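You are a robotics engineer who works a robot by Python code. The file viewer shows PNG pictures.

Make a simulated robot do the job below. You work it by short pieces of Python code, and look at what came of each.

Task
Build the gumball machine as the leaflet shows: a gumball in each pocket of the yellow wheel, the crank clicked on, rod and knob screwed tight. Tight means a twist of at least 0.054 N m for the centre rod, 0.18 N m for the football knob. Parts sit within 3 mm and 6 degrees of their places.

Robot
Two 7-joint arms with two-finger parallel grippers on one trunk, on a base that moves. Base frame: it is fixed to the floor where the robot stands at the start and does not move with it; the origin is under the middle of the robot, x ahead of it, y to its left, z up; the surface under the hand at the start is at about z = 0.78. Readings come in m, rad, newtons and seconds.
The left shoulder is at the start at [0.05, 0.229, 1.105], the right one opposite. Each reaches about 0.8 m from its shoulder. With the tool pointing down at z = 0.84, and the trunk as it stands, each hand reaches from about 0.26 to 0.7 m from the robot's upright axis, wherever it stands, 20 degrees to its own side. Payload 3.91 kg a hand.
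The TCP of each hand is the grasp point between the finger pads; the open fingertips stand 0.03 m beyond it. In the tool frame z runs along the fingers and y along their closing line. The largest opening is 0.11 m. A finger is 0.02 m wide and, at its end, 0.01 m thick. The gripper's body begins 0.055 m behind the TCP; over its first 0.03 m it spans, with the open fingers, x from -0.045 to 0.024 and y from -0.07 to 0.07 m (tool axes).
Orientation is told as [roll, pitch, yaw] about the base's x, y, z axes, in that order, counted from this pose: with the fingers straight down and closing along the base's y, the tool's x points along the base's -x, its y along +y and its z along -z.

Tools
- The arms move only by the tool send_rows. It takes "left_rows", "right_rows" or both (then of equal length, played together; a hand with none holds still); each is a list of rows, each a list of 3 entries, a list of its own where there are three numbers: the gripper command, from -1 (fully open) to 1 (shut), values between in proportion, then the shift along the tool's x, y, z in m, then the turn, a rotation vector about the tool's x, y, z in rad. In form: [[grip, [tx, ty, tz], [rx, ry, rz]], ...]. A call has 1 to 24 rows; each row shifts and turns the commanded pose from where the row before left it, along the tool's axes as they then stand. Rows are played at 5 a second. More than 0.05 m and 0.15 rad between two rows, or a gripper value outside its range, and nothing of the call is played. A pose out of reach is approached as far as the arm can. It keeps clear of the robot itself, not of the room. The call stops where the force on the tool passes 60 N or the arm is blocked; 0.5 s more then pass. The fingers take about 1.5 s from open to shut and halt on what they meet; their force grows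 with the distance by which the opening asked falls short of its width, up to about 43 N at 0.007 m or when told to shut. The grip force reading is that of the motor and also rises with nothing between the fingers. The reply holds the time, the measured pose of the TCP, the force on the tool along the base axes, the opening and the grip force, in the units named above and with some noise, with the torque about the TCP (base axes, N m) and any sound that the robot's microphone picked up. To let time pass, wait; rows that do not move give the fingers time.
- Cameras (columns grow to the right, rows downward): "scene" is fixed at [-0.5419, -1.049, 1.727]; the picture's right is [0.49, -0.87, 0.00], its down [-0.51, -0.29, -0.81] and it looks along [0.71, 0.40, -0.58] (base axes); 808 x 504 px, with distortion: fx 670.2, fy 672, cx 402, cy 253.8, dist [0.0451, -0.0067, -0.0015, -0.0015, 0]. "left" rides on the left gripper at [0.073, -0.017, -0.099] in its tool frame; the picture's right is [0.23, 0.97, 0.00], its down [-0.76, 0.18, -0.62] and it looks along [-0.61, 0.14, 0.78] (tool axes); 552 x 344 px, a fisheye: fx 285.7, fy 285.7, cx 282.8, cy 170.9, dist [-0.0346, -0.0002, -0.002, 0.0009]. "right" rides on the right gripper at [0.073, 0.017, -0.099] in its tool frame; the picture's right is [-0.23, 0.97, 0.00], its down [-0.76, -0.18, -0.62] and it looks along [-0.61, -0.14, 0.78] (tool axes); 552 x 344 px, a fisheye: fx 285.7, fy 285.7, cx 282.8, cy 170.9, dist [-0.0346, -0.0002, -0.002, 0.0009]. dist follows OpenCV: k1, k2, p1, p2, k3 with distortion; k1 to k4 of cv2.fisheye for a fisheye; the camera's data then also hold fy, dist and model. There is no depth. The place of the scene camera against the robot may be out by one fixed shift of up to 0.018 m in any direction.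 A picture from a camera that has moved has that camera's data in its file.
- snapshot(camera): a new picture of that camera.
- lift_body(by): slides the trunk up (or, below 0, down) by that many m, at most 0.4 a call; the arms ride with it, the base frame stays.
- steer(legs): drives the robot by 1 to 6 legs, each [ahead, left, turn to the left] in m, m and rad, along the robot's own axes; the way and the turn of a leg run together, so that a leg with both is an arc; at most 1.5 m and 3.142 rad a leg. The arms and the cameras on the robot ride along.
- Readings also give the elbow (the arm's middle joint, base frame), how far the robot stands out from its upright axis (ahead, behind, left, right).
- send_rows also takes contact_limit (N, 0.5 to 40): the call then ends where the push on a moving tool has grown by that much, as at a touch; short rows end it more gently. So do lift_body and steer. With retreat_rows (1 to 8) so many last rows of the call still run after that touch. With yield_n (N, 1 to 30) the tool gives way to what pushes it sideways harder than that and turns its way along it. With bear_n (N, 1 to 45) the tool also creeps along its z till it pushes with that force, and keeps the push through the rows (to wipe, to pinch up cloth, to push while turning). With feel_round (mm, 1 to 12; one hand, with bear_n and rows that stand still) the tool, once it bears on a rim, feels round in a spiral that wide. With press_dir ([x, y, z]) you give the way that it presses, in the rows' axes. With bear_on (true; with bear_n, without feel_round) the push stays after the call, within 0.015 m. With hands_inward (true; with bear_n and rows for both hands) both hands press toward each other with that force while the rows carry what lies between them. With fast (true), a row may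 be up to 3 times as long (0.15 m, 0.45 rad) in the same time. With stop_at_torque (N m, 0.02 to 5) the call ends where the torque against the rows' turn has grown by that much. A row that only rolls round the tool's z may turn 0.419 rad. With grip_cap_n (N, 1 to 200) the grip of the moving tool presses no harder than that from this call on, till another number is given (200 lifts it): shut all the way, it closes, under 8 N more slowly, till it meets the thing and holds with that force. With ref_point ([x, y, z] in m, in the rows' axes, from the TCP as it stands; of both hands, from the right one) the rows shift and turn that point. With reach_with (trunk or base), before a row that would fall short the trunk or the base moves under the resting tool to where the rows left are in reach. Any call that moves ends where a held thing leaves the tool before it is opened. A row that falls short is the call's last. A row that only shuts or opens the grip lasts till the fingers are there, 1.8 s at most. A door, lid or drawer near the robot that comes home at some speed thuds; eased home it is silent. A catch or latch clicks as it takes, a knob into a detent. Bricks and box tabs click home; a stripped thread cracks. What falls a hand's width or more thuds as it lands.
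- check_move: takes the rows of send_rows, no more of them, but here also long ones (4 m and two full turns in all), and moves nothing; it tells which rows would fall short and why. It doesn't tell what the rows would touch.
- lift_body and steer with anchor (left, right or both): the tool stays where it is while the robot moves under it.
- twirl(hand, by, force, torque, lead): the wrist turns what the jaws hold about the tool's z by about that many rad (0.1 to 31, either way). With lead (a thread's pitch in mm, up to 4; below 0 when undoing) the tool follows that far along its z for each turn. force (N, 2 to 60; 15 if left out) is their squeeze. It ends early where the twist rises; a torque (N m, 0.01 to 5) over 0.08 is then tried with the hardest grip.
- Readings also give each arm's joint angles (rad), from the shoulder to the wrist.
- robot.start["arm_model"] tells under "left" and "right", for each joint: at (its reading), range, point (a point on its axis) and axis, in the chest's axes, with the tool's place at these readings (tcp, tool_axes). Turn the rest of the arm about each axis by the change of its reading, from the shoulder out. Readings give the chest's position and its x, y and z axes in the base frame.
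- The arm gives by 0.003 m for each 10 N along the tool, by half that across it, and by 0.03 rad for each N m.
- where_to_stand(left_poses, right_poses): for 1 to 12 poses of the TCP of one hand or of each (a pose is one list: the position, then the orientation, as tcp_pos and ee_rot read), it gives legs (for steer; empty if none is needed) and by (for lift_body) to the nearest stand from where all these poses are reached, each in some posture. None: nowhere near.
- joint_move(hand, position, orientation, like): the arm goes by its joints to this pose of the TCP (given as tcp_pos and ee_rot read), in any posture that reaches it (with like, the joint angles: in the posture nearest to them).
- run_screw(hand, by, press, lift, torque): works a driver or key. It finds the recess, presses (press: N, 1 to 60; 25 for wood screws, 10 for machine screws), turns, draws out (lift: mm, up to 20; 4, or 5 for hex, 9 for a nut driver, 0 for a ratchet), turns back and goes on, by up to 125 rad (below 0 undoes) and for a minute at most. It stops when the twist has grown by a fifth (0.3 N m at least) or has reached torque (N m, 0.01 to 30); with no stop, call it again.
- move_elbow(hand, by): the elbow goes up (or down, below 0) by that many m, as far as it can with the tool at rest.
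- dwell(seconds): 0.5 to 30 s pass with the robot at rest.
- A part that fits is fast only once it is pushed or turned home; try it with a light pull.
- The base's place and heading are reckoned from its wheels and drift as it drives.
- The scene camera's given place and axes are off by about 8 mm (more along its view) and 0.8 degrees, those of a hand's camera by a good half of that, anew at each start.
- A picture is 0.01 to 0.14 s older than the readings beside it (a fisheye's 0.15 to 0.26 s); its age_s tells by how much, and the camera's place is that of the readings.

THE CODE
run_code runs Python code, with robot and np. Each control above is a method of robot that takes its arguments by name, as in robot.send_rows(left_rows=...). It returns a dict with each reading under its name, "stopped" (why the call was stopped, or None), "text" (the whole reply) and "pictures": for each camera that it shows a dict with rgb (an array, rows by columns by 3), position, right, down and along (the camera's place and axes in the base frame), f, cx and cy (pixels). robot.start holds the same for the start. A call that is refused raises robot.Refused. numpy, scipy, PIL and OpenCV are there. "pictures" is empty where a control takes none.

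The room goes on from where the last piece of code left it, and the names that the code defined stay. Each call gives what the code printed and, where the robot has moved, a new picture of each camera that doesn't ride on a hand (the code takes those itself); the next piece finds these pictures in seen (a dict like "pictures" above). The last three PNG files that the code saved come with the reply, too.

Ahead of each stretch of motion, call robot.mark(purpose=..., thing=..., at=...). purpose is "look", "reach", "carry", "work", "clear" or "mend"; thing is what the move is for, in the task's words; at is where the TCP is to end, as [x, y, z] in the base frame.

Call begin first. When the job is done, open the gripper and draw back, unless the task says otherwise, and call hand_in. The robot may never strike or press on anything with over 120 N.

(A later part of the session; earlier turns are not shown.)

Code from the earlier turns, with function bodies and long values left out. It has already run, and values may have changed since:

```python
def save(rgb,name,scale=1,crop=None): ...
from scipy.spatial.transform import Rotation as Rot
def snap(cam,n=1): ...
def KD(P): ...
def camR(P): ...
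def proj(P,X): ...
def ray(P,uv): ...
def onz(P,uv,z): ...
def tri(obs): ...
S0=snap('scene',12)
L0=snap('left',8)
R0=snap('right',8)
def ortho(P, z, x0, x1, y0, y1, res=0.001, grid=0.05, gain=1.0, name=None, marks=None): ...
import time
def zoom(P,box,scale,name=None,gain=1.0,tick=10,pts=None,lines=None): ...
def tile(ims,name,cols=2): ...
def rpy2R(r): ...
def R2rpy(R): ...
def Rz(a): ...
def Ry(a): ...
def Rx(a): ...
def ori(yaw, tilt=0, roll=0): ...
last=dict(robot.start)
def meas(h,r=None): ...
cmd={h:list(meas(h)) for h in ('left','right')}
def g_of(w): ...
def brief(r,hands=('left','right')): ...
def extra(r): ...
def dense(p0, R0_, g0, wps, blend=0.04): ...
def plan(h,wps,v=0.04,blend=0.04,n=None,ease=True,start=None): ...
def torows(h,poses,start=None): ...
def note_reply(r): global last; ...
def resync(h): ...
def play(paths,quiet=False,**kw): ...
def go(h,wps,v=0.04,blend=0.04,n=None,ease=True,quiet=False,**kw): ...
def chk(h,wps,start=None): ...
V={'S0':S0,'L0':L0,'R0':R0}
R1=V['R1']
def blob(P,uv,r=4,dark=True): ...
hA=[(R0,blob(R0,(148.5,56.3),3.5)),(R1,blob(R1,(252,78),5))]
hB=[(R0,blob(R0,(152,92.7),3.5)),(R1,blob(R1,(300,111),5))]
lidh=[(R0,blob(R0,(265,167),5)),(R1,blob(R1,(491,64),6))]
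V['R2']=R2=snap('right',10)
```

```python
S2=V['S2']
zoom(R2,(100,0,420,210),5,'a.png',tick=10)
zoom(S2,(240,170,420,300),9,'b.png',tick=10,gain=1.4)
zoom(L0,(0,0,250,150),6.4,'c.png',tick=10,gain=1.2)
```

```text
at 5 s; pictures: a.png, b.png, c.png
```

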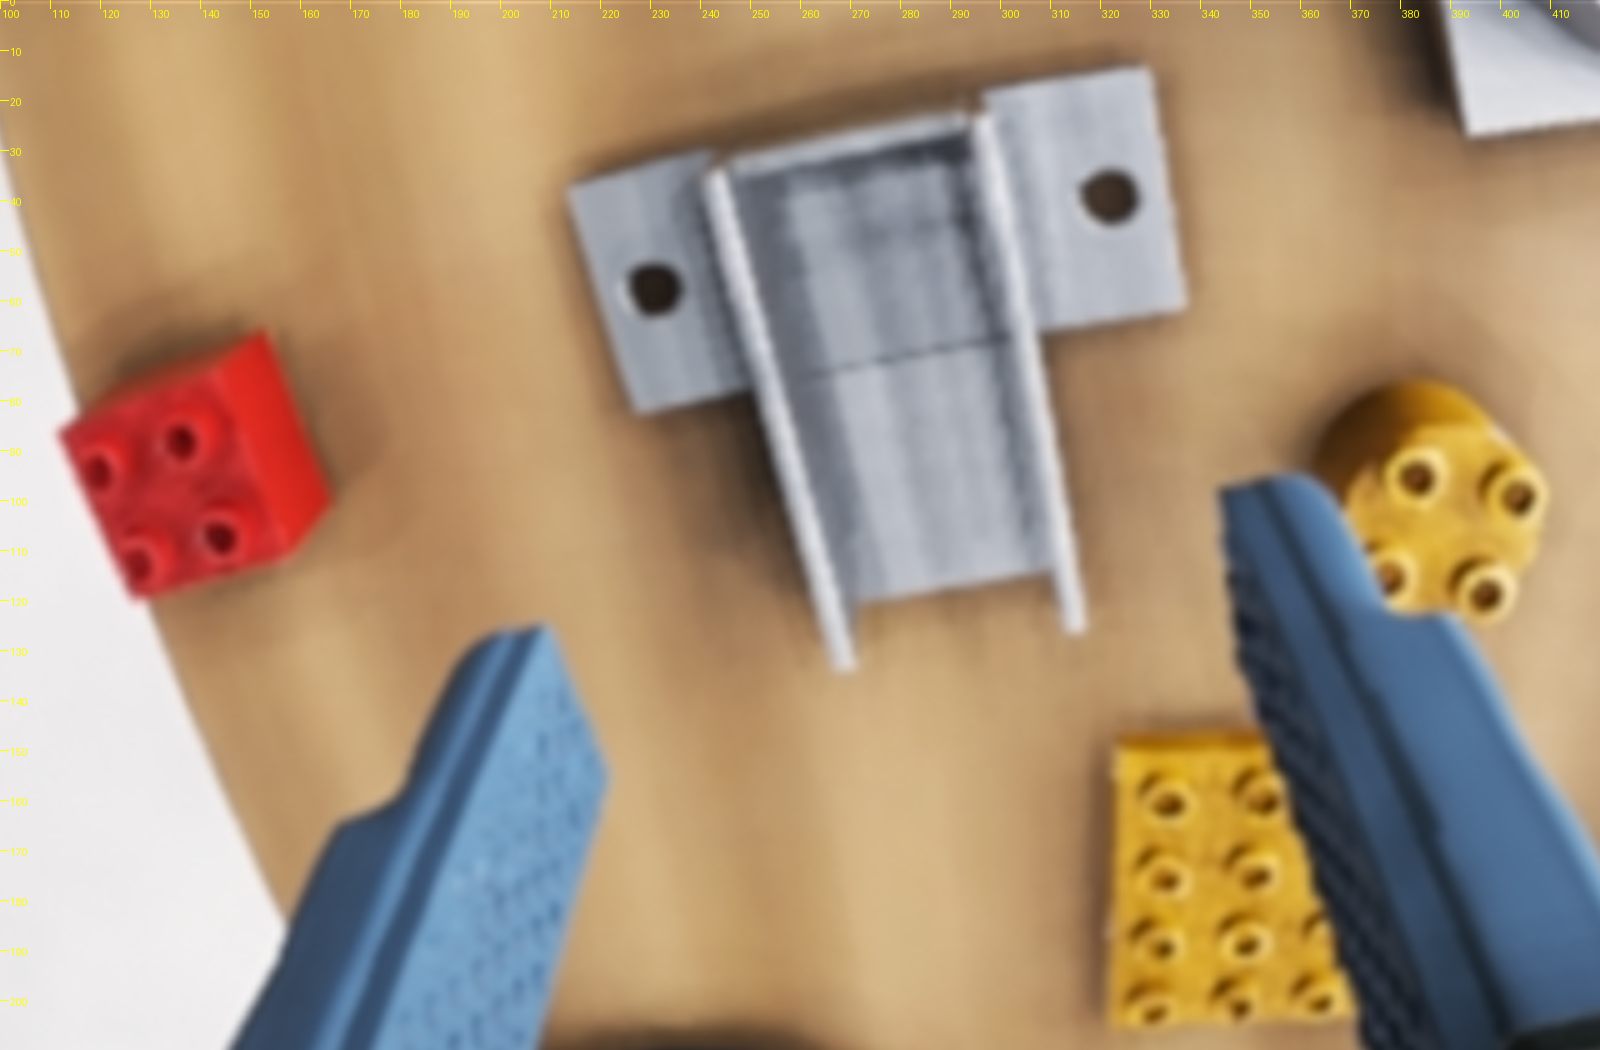

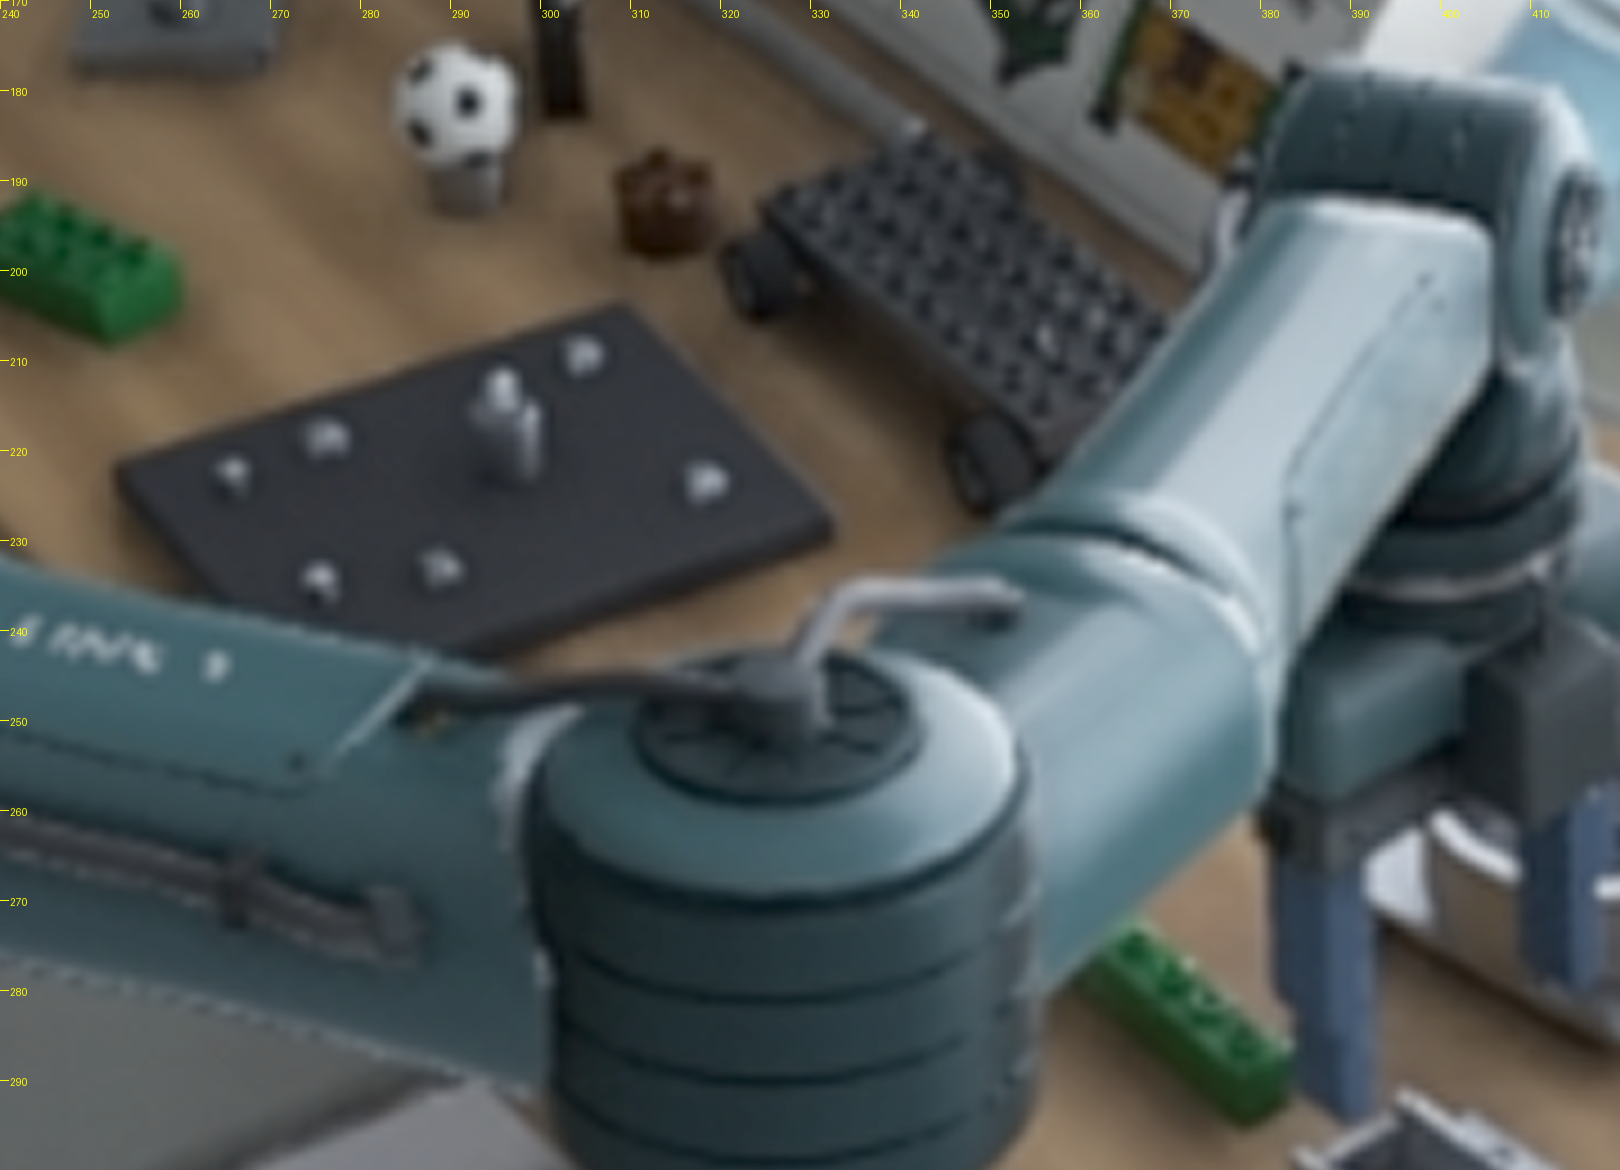

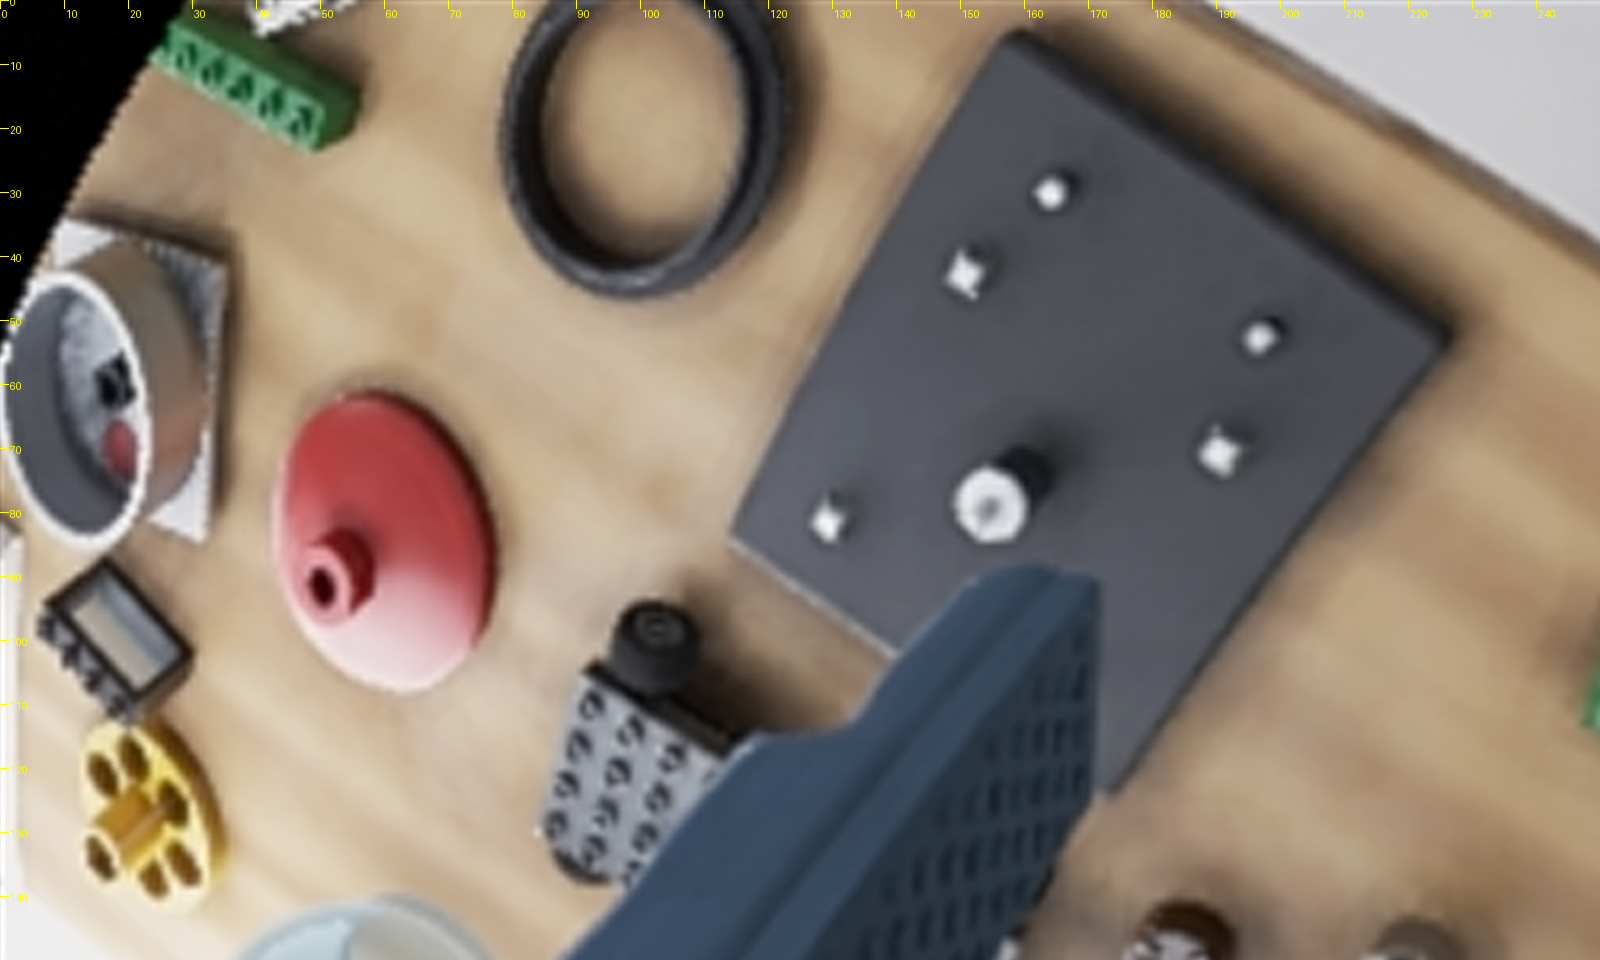

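```python
from scipy.optimize import least_squares
# nominal mounts (camera axes in the tool frame)
def mount_from(P,h):
    p,R=meas(h,robot.start); return R.T@camR(P)
MT={'left':np.array([0.073,-0.017,-0.099]),'right':np.array([0.073,0.017,-0.099])}
MR={'left':mount_from(L0,'left'),'right':mount_from(R0,'right')}
print(MR['left'],MR['right'])
# symmetrise: picture's right is level in the tool frame
def nomR(sign):
    a=np.array([-0.6068,sign*0.1426,0.782]); a/=np.linalg.norm(a)
    r=np.array([sign*0.1426,0.6068,0]); r/=np.linalg.norm(r)
    return np.array([r,np.cross(a,r),a]).T
MR={'left':nomR(1),'right':nomR(-1)}
print(MR['left'])
CAL={'left':np.zeros(6),'right':np.zeros(6),'scene':np.zeros(6)}
def kind(n): return {'L':'left','R':'right','S':'scene'}[n[0]]
def toolpose(P,h):
    R=camR(P)@MR[h].T; return P['position']-R@MT[h],R
def corr(P,c,dv=None):
    Q=dict(P); R=camR(P); p=P['position']+R@c[:3]; R=R@Rot.from_rotvec(c[3:]).as_matrix()
    if dv is not None:
        p=p+dv[:3]; R=Rot.from_rotvec(dv[3:]).as_matrix()@R
    Q['position']=p; Q['right'],Q['down'],Q['along']=R.T
    return Q
def toolcam(h,c=None):
    P=dict(V['L0']); P['position']=MT[h]; P['right'],P['down'],P['along']=MR[h].T
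    return corr(P,CAL[h] if c is None else c)
DV={}
def C(n): return corr(V[n],CAL[kind(n)],DV.get(n))
OBS={}
def add(view,**pts):
    for k,uv in pts.items(): OBS.setdefault(k,{})[view]=np.array(uv,float)
add('R2',hA=(230.8,57.8),hB=(322,39.2),eAf=(213.4,37.4),eAr=(227.2,82.8),eBf=(330,13),eBr=(337.4,61.6),wA=(269.2,134.6),wB=(315.2,127),ra=(136.2,88.4),rb=(119.8,94.4),rc=(144,107.6),rd=(127.8,113.2),hopNR=(393.6,27.4),o1=(323.4,149.6),o2=(322.2,205),leaf=(524.8,52.2))
add('R1',hA=(251.7,78.3),hB=(299.8,110.9),eAf=(255.6,60.9),eAr=(236,86.9),eBf=(315.9,104),eBr=(295.3,126.1),wA=(232.9,132.4),wB=(257.7,148),ra=(193.7,45.6),rb=(180.4,37.4),rc=(185.2,58.1),rd=(172.2,50.4),hopNR=(336.3,134.1),hopNL=(393.7,67.8),leaf=(393,195.2),lid=(491.1,65.7),o1=(246.3,158.6),o2=(215.6,185.4))
add('R0',hA=(148.4,56.7),hB=(152,92.9),eAf=(158.7,50.1),eAr=(137.9,51.8),eBf=(162.6,97.7),eBr=(143.4,97.9),wA=(114.5,71.4),wB=(116.9,90.2),hopNR=(156.2,121),hopNL=(213.2,118.7),hopFL=(219.8,168.2),lid=(264.9,167.6),pinR=(405.9,70),pinL=(437.8,84.8),pFR=(393,84.8),pFL=(432.2,101.1),pBR=(372.2,127.8),cFR=(349.6,132.6),o1=(107.3,87.6),o2=(81.3,85.3))
add('L0',pinR=(164.2,30.2),pinL=(196.9,52.8),pFR=(150.8,42.8),pFL=(190.6,70.9),pBR=(129.4,81.7),cNL=(225.8,55),cFR=(113.6,83.9),cFL=(173,125),lid=(50.3,91.6),hopNL=(35.5,41.6),hopFL=(32,84.8),knob=(217.7,159.7),g1=(355.7,147.2),g2=(370,158.8),g4=(340,161.3),g5=(354.3,172),g6=(367.5,182.2))
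add('S2',pinL=(265.9,222.2),pinR=(275.6,234.1),pFL=(276.2,218.4),pFR=(289,232.9),pBR=(318.4,223.3),cNL=(252.6,222),cFL=(309.1,203.4),cFR=(332.7,227.2),knob=(290.8,181.8),hA=(384.25,311.8),hB=(407,298.2),eAf=(375.8,309.8),eAr=(387.3,317.8),eBf=(403.3,293.5),eBr=(414.3,301),wA=(406.8,313.5),wB=(418.8,307.2),hopNL=(388.7,267.6),hopNR=(420.6,285.8),lid=(385.75,230.9),g1=(210.2,178.7),g2=(204.9,173.1),g4=(223.7,174.4),g5=(218.4,169.1),g6=(213.1,163.4))
# fingertip corners: hand, tool point, pixel
FING=[('right',(0.01,-0.02975,0.03),(209.2,124.8)),('right',(-0.01,-0.02975,0.03),(221.6,155.6)),('right',(0.01,0.02975,0.03),(343.8,98)),
('right',(0.01,-0.055,0.03),(171.5,134.8)),('right',(-0.01,-0.055,0.03),(185.6,162.2)),('right',(0.01,0.055,0.03),(388.9,90)),('right',(-0.01,0.055,0.03),(388.9,124)),
('left',(0.01,-0.055,0.03),(171.9,90.3)),('left',(-0.01,-0.055,0.03),(171.5,124)),('left',(0.01,0.055,0.03),(396,138)),('left',(-0.01,0.055,0.03),(378,166))]
PT={}
GROUP={}   # view -> name of the stand (odometry offset shared)
def ba(wf=1.0,verbose=True,sp=0.0004,sr=0.0012):
    names=[k for k in OBS if len(OBS[k])>=2]
    views=sorted({v for k in names for v in OBS[k] if v[0]!='S'})
    x0=[CAL['left'],CAL['right'],CAL['scene']]+[DV.get(v,np.zeros(6)) for v in views]+[PT[k] if k in PT else tri([(C(v),uv) for v,uv in OBS[k].items()])[0] for k in names]
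    x0=np.concatenate(x0); nv=len(views)
    byv={}
    for i,k in enumerate(names):
        for v,uv in OBS[k].items(): byv.setdefault(v,[]).append((i,uv))
    def f(x,det=False):
        cal={'left':x[:6],'right':x[6:12],'scene':x[12:18]}; dv={v:x[18+6*i:24+6*i] for i,v in enumerate(views)}
        X=x[18+6*nv:].reshape(-1,3); res=[]; D=[]
        for v,l in byv.items():
            P=corr(V[v],cal[kind(v)],dv.get(v)); e=proj(P,X[[i for i,_ in l]])-np.array([uv for _,uv in l]); res.append(e.ravel()/0.5)
            if det: D+=[(v,names[i],ee) for (i,_),ee in zip(l,e)]
        for h,pt,uv in FING:
            e=proj(toolcam(h,cal[h]),pt)[0]-uv; res.append(e*wf)
            if det: D.append(('F'+h,str(pt),e))
        for h in ('left','right'): res.append(cal[h]/np.r_[[0.003]*3,[0.006]*3])
        res.append(cal['scene']/np.r_[[0.015]*3,[0.012]*3])
        for v in views: res.append(dv[v]/np.r_[[sp]*3,[sr]*3])
        return D if det else np.concatenate(res)
    s=least_squares(f,x0,loss='soft_l1',f_scale=2,x_scale=0.001)
    x=s.x; CAL['left'],CAL['right'],CAL['scene']=x[:6],x[6:12],x[12:18]
    for i,v in enumerate(views): DV[v]=x[18+6*i:24+6*i]
    for k,X in zip(names,x[18+6*nv:].reshape(-1,3)): PT[k]=X
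    D=f(x,True)
    if verbose:
        print('rms',np.sqrt(np.mean([d[2]**2 for d in D])))
        for d in D:
            if np.abs(d[2]).max()>1.2 or d[0][0]=='F': print(d[0],d[1],np.round(d[2],1))
        for k in CAL: print(k,np.round(CAL[k][:3]*1000,1),np.round(np.degrees(CAL[k][3:]),2))
        for v in views: print(v,np.round(DV[v][:3]*1000,1),np.round(np.degrees(DV[v][3:]),2))
ba(wf=0.01)
for k in PT: print(k,PT[k])
ba(wf=1.0)
for k in PT: print(k,PT[k])
```

```text
[[ 0.2262 -0.7609 -0.6082]
 [ 0.9741  0.176   0.1421]
 [-0.001  -0.6246  0.781 ]] [[-0.2268 -0.7613 -0.6074]
 [ 0.9739 -0.1768 -0.1421]
 [ 0.0008 -0.6238  0.7816]]
[[ 0.2288 -0.7612 -0.6068]
 [ 0.9735  0.1789  0.1426]
 [ 0.     -0.6233  0.782 ]]
rms 2.28319359384351
R0 cFR [0.1 1.5]
Fright (0.01, -0.02975, 0.03) [ 9.7 -8.1]
Fright (-0.01, -0.02975, 0.03) [ 9.3 -8. ]
Fright (0.01, 0.02975, 0.03) [-10.3  -5. ]
Fright (0.01, -0.055, 0.03) [ 5.6 -7.3]
Fright (-0.01, -0.055, 0.03) [ 5.2 -6. ]
Fright (0.01, 0.055, 0.03) [-6.8 -4.5]
Fright (-0.01, 0.055, 0.03) [-5.  -4.5]
Fleft (0.01, -0.055, 0.03) [10.  -3.9]
Fleft (-0.01, -0.055, 0.03) [ 8.4 -3.6]
Fleft (0.01, 0.055, 0.03) [-8.9 -7.4]
Fleft (-0.01, 0.055, 0.03) [-4.9 -6.8]
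left [-0.5  2.4  2.7] [-0.08 -0.16 -0.29]
right [1.7 3.5 2.4] [-0.1   0.2  -0.39]
scene [-2.6  0.8 -9. ] [ 0.1  -0.9   0.59]
L0 [ 0.1  0.  -0. ] [-0.01 -0.01  0.  ]
R0 [-0.1 -0.1 -0.1] [-0.02  0.01 -0.04]
R1 [0.3 0.3 0.3] [ 0.   -0.04  0.08]
R2 [-0.3 -0.1 -0.2] [ 0.01  0.01 -0.02]
hA [ 0.3724 -0.4568  0.7936]
hB [ 0.4327 -0.4762  0.794 ]
eAf [ 0.3701 -0.4374  0.792 ]
eAr [ 0.359  -0.4715  0.7926]
eBf [ 0.4461 -0.4621  0.7935]
eBr [ 0.4349 -0.4958  0.7936]
wA [ 0.3699 -0.514   0.8139]
wB [ 0.4007 -0.525   0.8131]
ra [ 0.309  -0.4322  0.8129]
rb [ 0.2939 -0.4271  0.8128]
rc [ 0.303  -0.4472  0.812 ]
rd [ 0.2881 -0.4423  0.8124]
hopNR [ 0.4807 -0.487   0.8004]
o1 [ 0.3939 -0.5576  0.7942]
o2 [ 0.3665 -0.6136  0.7952]
leaf [ 0.6014 -0.5475  0.7984]
hopNL [ 0.5043 -0.3895  0.7996]
lid [ 0.5978 -0.3265  0.8267]
hopFL [ 0.5981 -0.4106  0.8046]
pinR [ 0.4764 -0.0824  0.8116]
pinL [ 0.5066 -0.0262  0.8116]
pFR [ 0.4993 -0.1043  0.8089]
pFL [ 0.5379 -0.0337  0.8075]
pBR [ 0.5705 -0.1425  0.8082]
cFR [ 0.5794 -0.1796  0.8017]
cNL [0.5057 0.0166 0.8002]
cFL [ 0.6443 -0.0595  0.8033]
knob [0.6856 0.0304 0.8235]
g1 [0.6148 0.2618 0.8058]
g2 [0.6321 0.2983 0.8055]
g4 [0.6508 0.2446 0.8065]
g5 [0.6684 0.2807 0.8056]
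g6 [0.6851 0.3163 0.8069]
rms 0.8371544220256938
R0 cFR [0.1 1.5]
Fright (0.01, -0.02975, 0.03) [ 4.7 -1.6]
Fright (-0.01, -0.02975, 0.03) [5.6 0. ]
Fright (0.01, 0.02975, 0.03) [-7.7 -0.2]
Fright (0.01, -0.055, 0.03) [-1.1 -0.3]
Fright (-0.01, -0.055, 0.03) [-0.2  2.2]
Fright (0.01, 0.055, 0.03) [-1.  -0.3]
Fright (-0.01, 0.055, 0.03) [0.5 1.8]
Fleft (0.01, -0.055, 0.03) [ 0.8 -0.9]
Fleft (-0.01, -0.055, 0.03) [-0.2  1.9]
Fleft (0.01, 0.055, 0.03) [-1.7 -1.6]
Fleft (-0.01, 0.055, 0.03) [0.9 0.8]
left [ 0.4 -1.6 13.8] [ 0.12 -0.4  -0.25]
right [ 2.7 -1.  11.1] [ 0.04 -0.05 -0.34]
scene [-5.7  2.  -6.2] [-0.18 -0.72  0.7 ]
L0 [ 0. -0. -0.] [-0.01  0.   -0.01]
R0 [-0.1 -0.2 -0. ] [-0.02  0.02 -0.06]
R1 [0.1 0.2 0.3] [-0.01 -0.02  0.07]
R2 [ 0.  -0.  -0.3] [ 0.02 -0.01 -0.01]
hA [ 0.3723 -0.4579  0.7836]
hB [ 0.4326 -0.4776  0.7838]
eAf [ 0.3701 -0.4386  0.782 ]
eAr [ 0.3589 -0.4727  0.7826]
eBf [ 0.4461 -0.4635  0.7832]
eBr [ 0.4347 -0.4972  0.7834]
wA [ 0.3697 -0.5152  0.804 ]
wB [ 0.4005 -0.5263  0.8032]
ra [ 0.309  -0.4332  0.8033]
rb [ 0.294  -0.428   0.8033]
rc [ 0.303  -0.4482  0.8024]
rd [ 0.288  -0.4432  0.8028]
hopNR [ 0.4807 -0.4887  0.79  ]
o1 [ 0.3935 -0.5587  0.7843]
o2 [ 0.3659 -0.6148  0.7851]
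leaf [ 0.6015 -0.5497  0.7876]
hopNL [ 0.505  -0.3911  0.7886]
lid [ 0.5993 -0.3283  0.8152]
hopFL [ 0.5992 -0.4127  0.7931]
pinR [ 0.4782 -0.0828  0.7998]
pinL [ 0.5087 -0.0266  0.7996]
pFR [ 0.5012 -0.1049  0.7971]
pFL [ 0.5401 -0.0343  0.7954]
pBR [ 0.5724 -0.1435  0.7963]
cFR [ 0.5812 -0.1808  0.7898]
cNL [0.5079 0.0162 0.788 ]
cFL [ 0.6466 -0.0605  0.7908]
knob [0.6884 0.0295 0.8106]
g1 [0.618  0.2614 0.7928]
g2 [0.6354 0.2978 0.7924]
g4 [0.654  0.2441 0.7932]
g5 [0.6717 0.2802 0.7922]
g6 [0.6885 0.3157 0.7935]
at 5 s; pictures: none, as the robot has not moved
```

```python
ba(wf=0.01,verbose=False)
for h,pt,uv in FING:
    P=toolcam(h); d=ray(P,uv)[0]
    t=(pt[0]-P['position'][0])/d[0]
    t2=(0.03-P['position'][2])/d[2]
    print(h,pt,'at x:',P['position']+d*t,'at z:',P['position']+d*t2)
R2b=snap('right',4)
tile([zoom(R2b,(110,100,250,260),5,gain=1.2),zoom(R2b,(320,70,460,230),5,gain=1.2),zoom(R1,(80,110,220,270),5,gain=1.2),zoom(R0,(370,70,510,230),5,gain=1.2)],'a.png')
zoom(S0,(140,30,230,135),10,'b.png',gain=1.5,pts=proj(C('S2'),[meas('left',robot.start)[0]+meas('left',robot.start)[1]@np.array([x,y,z]) for x in(-.01,.01) for y in (-.055,.055) for z in (0.03,0,-0.055)]))
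```

```text
right (0.01, -0.02975, 0.03) at x: [ 0.01   -0.0337  0.0232] at z: [ 0.0067 -0.0365  0.03  ]
right (-0.01, -0.02975, 0.03) at x: [-0.01   -0.0342  0.0239] at z: [-0.0139 -0.0368  0.03  ]
right (0.01, 0.02975, 0.03) at x: [0.01   0.0335 0.0223] at z: [0.0063 0.0345 0.03  ]
right (0.01, -0.055, 0.03) at x: [ 0.01   -0.056   0.0228] at z: [ 0.0065 -0.0604  0.03  ]
right (-0.01, -0.055, 0.03) at x: [-0.01   -0.0569  0.0248] at z: [-0.0133 -0.06    0.03  ]
right (0.01, 0.055, 0.03) at x: [0.01   0.0565 0.0236] at z: [0.007  0.0585 0.03  ]
right (-0.01, 0.055, 0.03) at x: [-0.01    0.0562  0.0248] at z: [-0.0133  0.0578  0.03  ]
left (0.01, -0.055, 0.03) at x: [ 0.01   -0.0583  0.0239] at z: [ 0.007  -0.0603  0.03  ]
left (-0.01, -0.055, 0.03) at x: [-0.01   -0.0582  0.0251] at z: [-0.0131 -0.0598  0.03  ]
left (0.01, 0.055, 0.03) at x: [0.01   0.0587 0.024 ] at z: [0.0071 0.0623 0.03  ]
left (-0.01, 0.055, 0.03) at x: [-0.01    0.0566  0.0241] at z: [-0.0138  0.0601  0.03  ]
at 5 s; pictures: a.png, b.png
```

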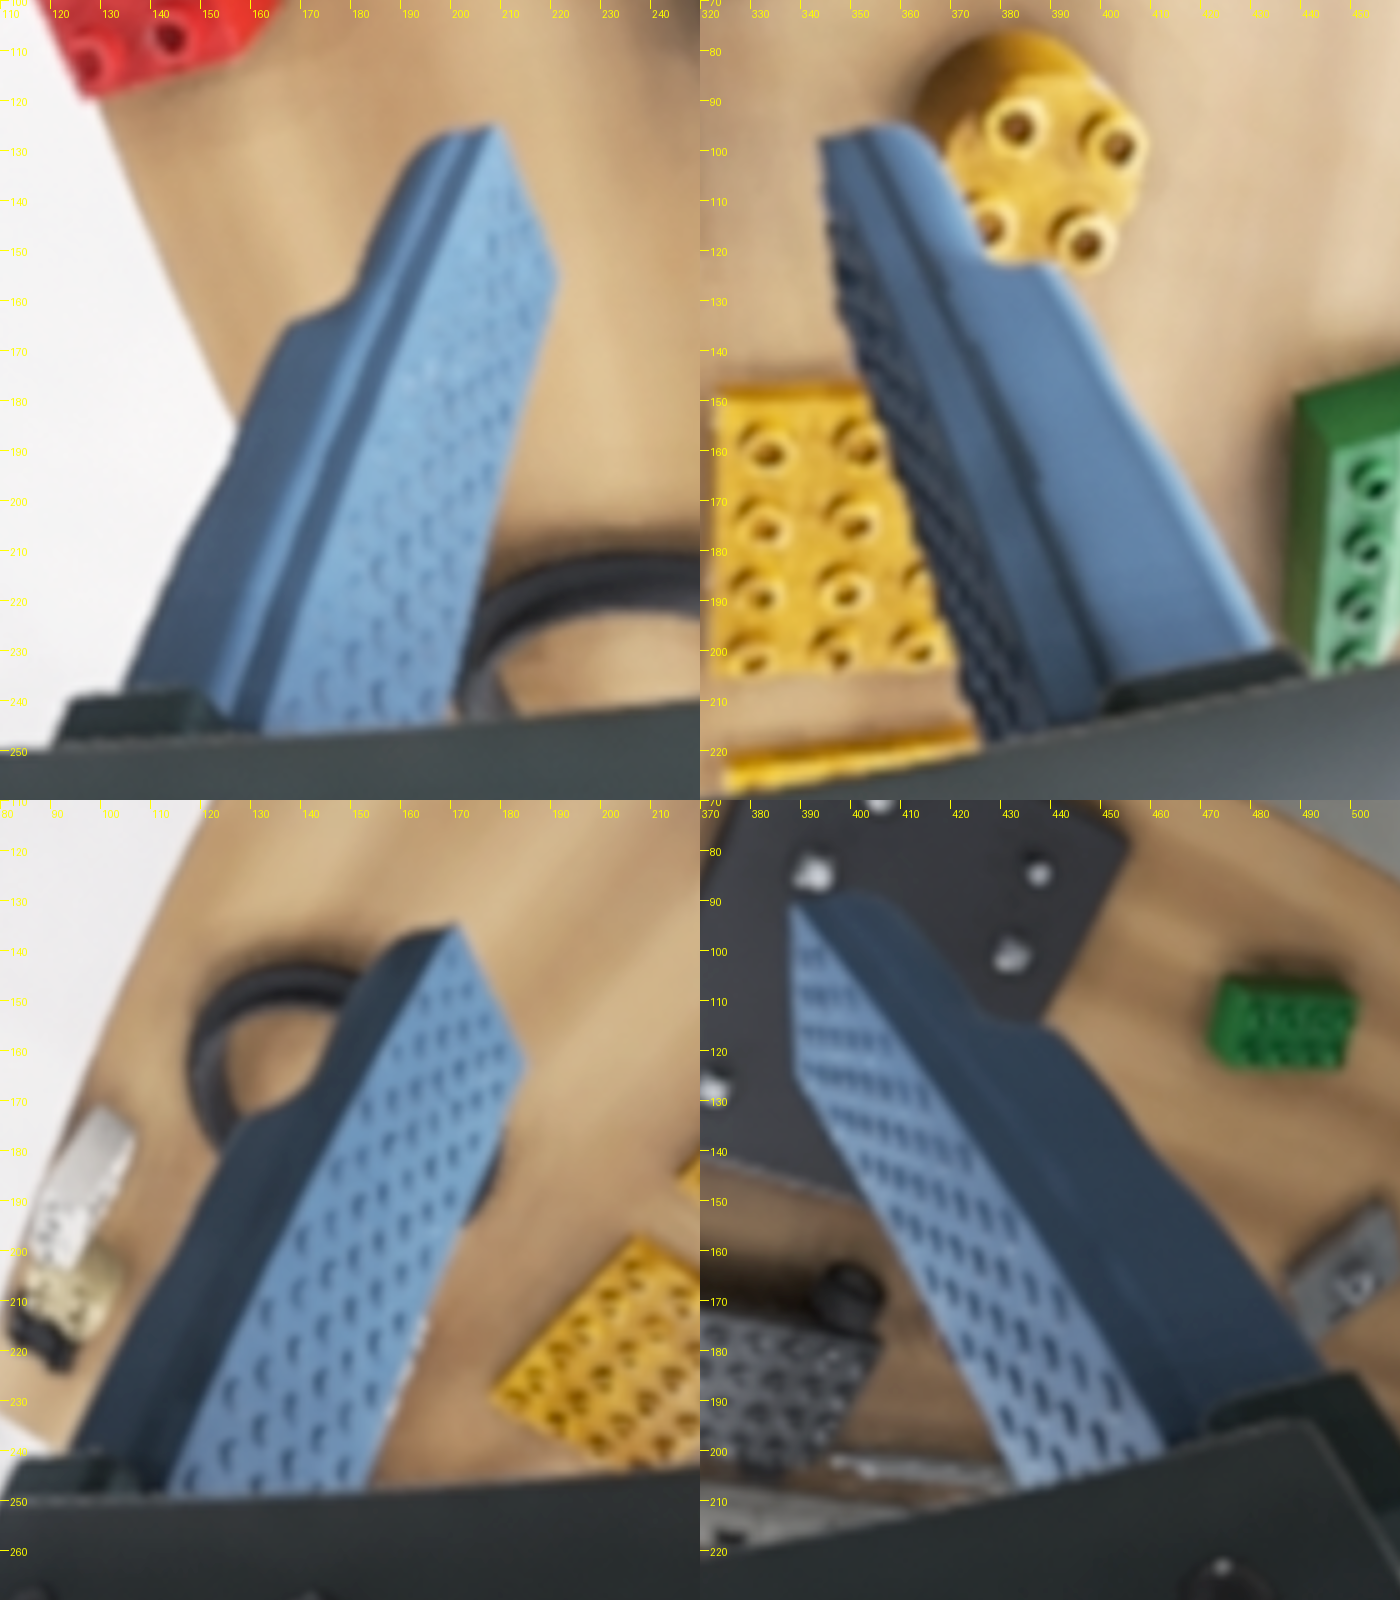

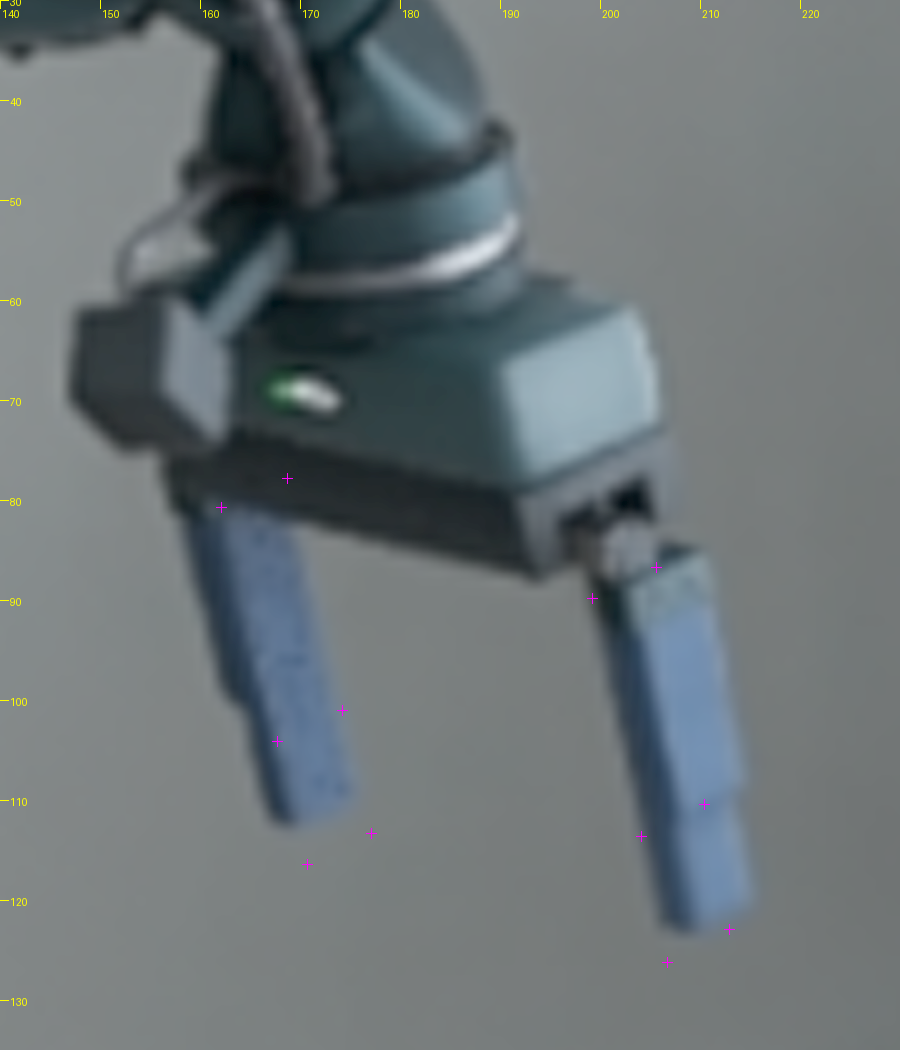

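```python
def unit(a): return np.array([np.cos(np.radians(a)),np.sin(np.radians(a)),0])
def pose_avg(h,n=6):
    P=snap(h,n); return toolpose(P,h)
for n in ('R0','R1','R2'):
    p,R=toolpose(V[n],'right'); print(p,np.degrees(R2rpy(R)))
print(cmd['right'][0],np.degrees(R2rpy(cmd['right'][1])))
p,R=toolpose(V['R2'],'right'); off=p-cmd['right'][0]; print(off)
mid=(PT['hA']+PT['hB'])/2; tgt=mid+0.034*unit(-108); tgt[2]=0.820; print(tgt)
robot.mark(purpose='reach',thing='grey chute',at=list(tgt))
tg=tgt-off
r=go('right',[(tg+[0,0,0.035],ori(-108),g_of(0.054)),(tg,None)],v=0.02,contact_limit=8)
```

```text
[ 0.3922 -0.2506  1.0961] [-0.0527 -0.0246  0.1155]
[ 0.3903 -0.419   0.9735] [  0.1478   0.2747 -58.0831]
[ 0.3938 -0.4887  0.8858] [  -0.0914   -0.004  -107.0437]
[ 0.392 -0.49   0.885] [   0.    0. -107.]
[0.0018 0.0013 0.0008]
[ 0.392  -0.4988  0.82  ]
  > right joints allow a turn about the tool's z of: [4.014, -1.92]
  > stopped in row 5 (right hand): the force on the tool changed by as much as was asked; the commanded pose now lies on the row's line, as far along as the tool got
t=8.3 stop=stopped in row 5 (right hand): the force on the tool changed by as much as was asked; the commanded pose now lies on the row's line, as far along as the tool got
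 right p=[ 0.3921 -0.5006  0.8283] rpy=[  -0.2   -0.2 -108. ] F=[0.0, 0.1, 1.4] T=[0.0, 0.03, 0.02] open=0.0536 gf=0.1 q=[ 1.35  1.46 -1.61  1.64 -1.61  1.32 -1.06]
  err right [0. 0. 0.] [0. 0. 0.]
at 8 s; pictures: scene
```

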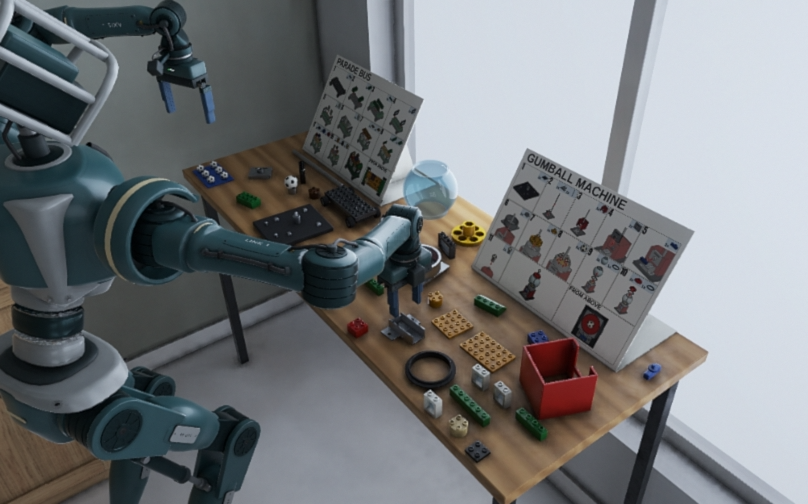

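```python
V['R3']=R3=snap('right',8); V['S3']=S3=snap('scene',6)
zoom(R3,(0,0,552,344),2.7,'a.png',tick=20)
p,R=toolpose(R3,'right'); print(p,np.degrees(R2rpy(R)))
tile([zoom(S2,(360,250,470,360),7,gain=1.4),zoom(S3,(360,250,470,360),7,gain=1.4)],'b.png')
print(last['text'])
```

```text
[ 0.392  -0.4989  0.8285] [  -0.2077    0.0471 -108.0589]
time_s: 8.3
left_tcp_pos: [0.4474, 0.0924, 1.117]
left_ee_rot: [-0.001, 0.002, 0.003]
left_wrist_force: [0.4, -0.6, -1.0]
left_wrist_torque: [0.03, 0.02, 0.02]
left_opening: 0.1099
left_grip_force: 0.0
left_joint angles: [2.253, 0.428, -1.868, 1.536, -0.96, 1.614, -2.112]
left_elbow: [0.2784, 0.3364, 1.2831]
right_tcp_pos: [0.3921, -0.5006, 0.8283]
right_ee_rot: [-0.003, -0.003, -1.885]
right_wrist_force: [0.0, 0.1, 1.4]
right_wrist_torque: [0.0, 0.03, 0.02]
right_opening: 0.0536
right_grip_force: 0.1
right_joint angles: [1.354, 1.459, -1.606, 1.642, -1.614, 1.325, -1.065]
right_elbow: [0.1061, -0.5351, 1.0917]
right joints allow a turn about the tool's z of: [4.014, -1.92]
trunk travel left (down, up): [-0.325, 0.178]
robot x, y, heading: [-0.002, -0.0012, 0.001]
stands out: [0.494, 0.295, 0.408, 0.586]
chest position: [-0.0004, 0.0005, 1.1048]
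chest axes: [[1.0, 0.0, 0.0001], [0.0, 1.0, -0.0001], [-0.0001, 0.0001, 1.0]]
stopped in row 5 (right hand): the force on the tool changed by as much as was asked; the commanded pose now lies on the row's line, as far along as the tool got
at 8 s; pictures: a.png, b.png
```

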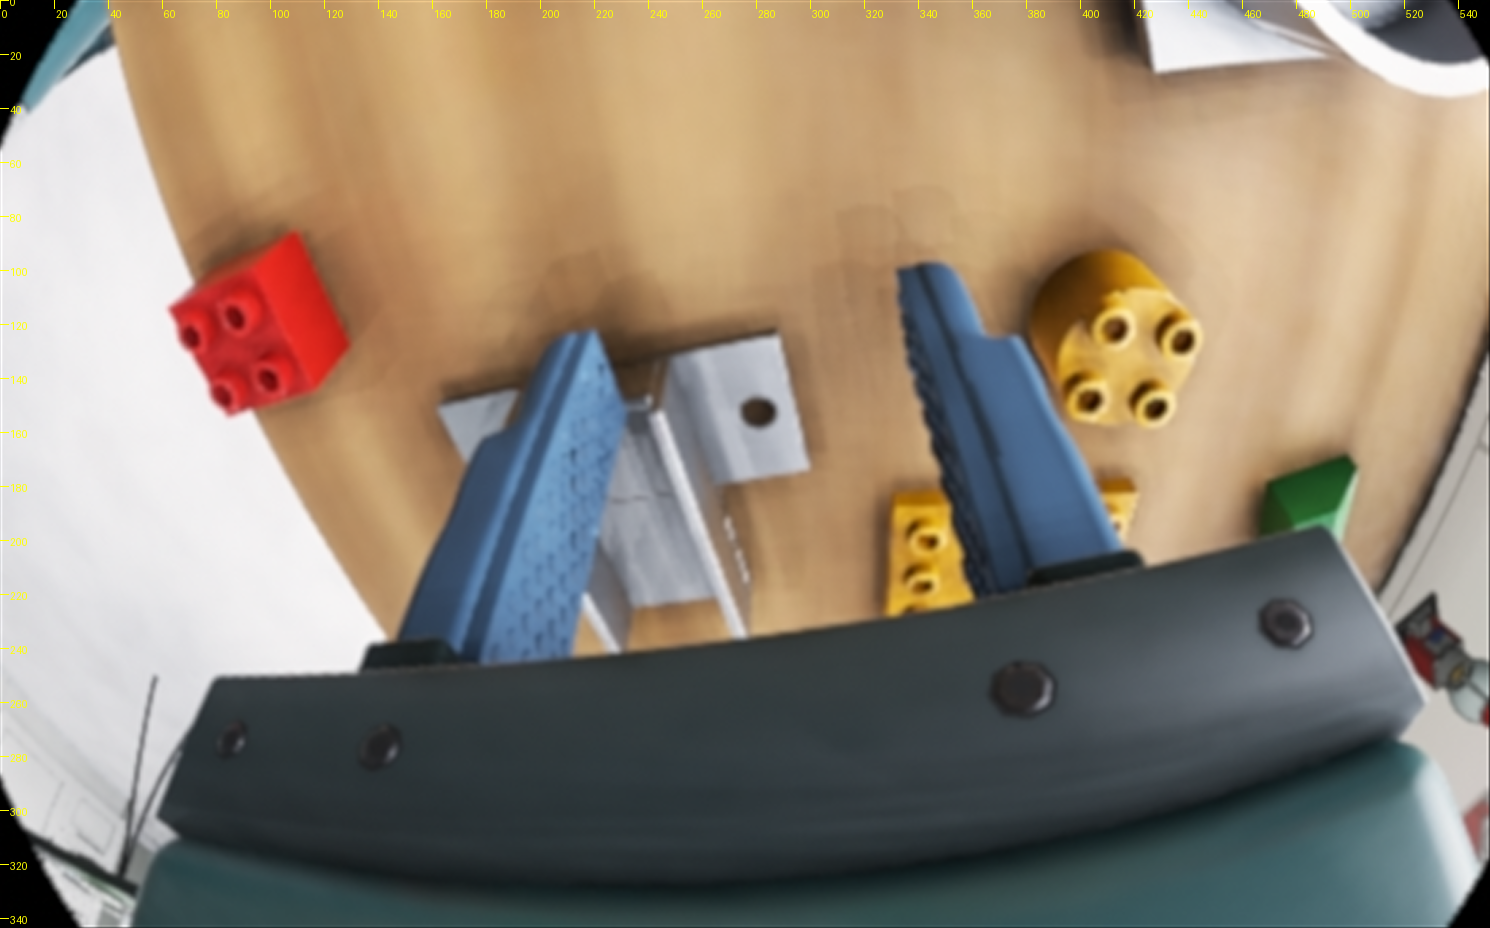

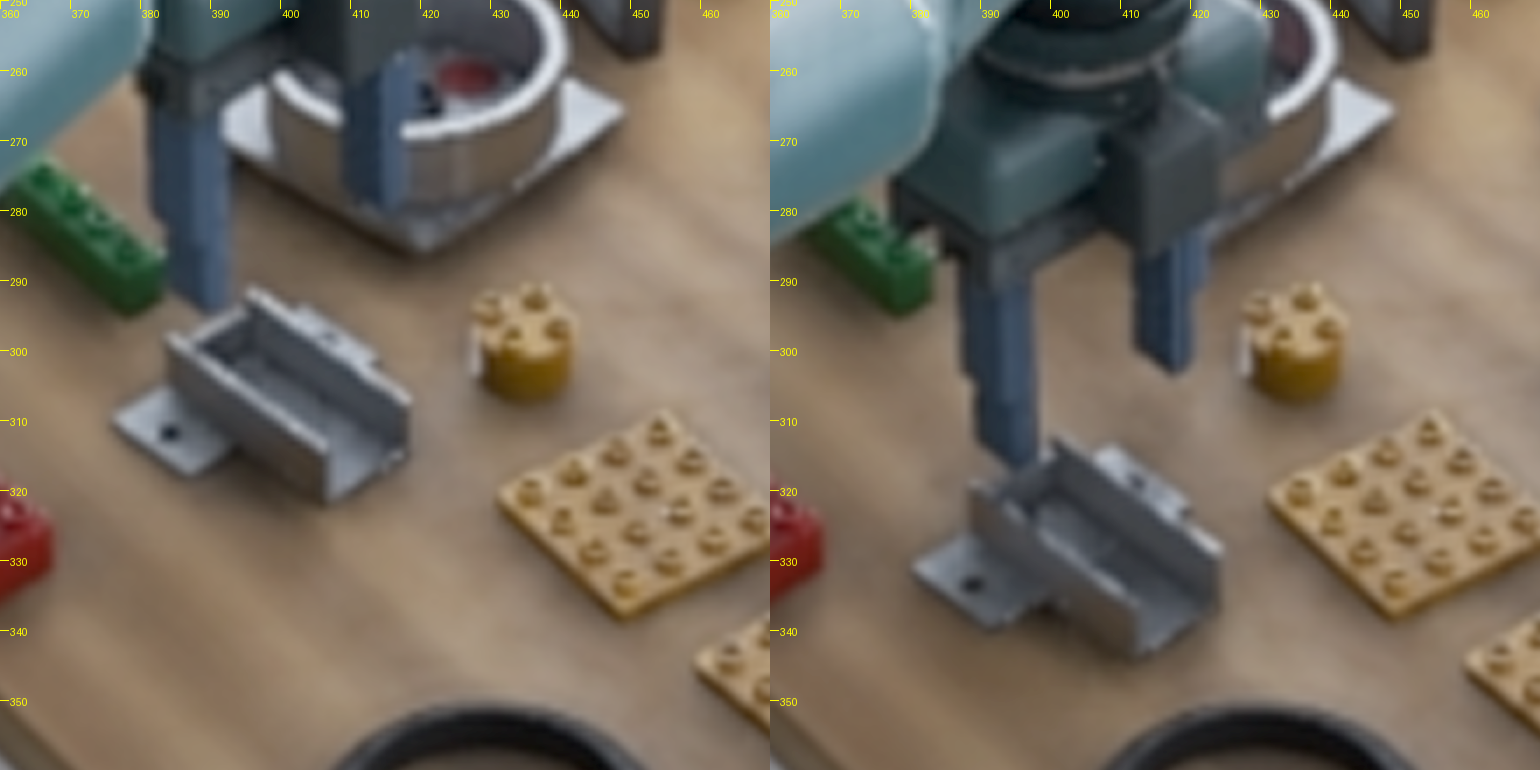

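```python
def settle(t=0.5):
    r=robot.dwell(seconds=t); note_reply(r); return r
r=settle(); brief(r,['right'])
V['R3']=R3=snap('right',10); V['S3']=S3=snap('scene',6)
zoom(R3,(140,80,460,260),5,'a.png',tick=10)
zoom(S3,(370,280,440,350),14,'b.png',gain=1.4)
print(R3['age_s'],S3['age_s'])
```

```text
t=8.8 stop=None
 right p=[ 0.392  -0.5006  0.8284] rpy=[  -0.2   -0.1 -108. ] F=[0.4, 0.5, 0.5] T=[0.03, -0.01, -0.01] open=0.0536 gf=0.0 q=[ 1.35  1.46 -1.61  1.64 -1.61  1.32 -1.06]
0.248 0.074
at 9 s; pictures: scene, a.png, b.png
```

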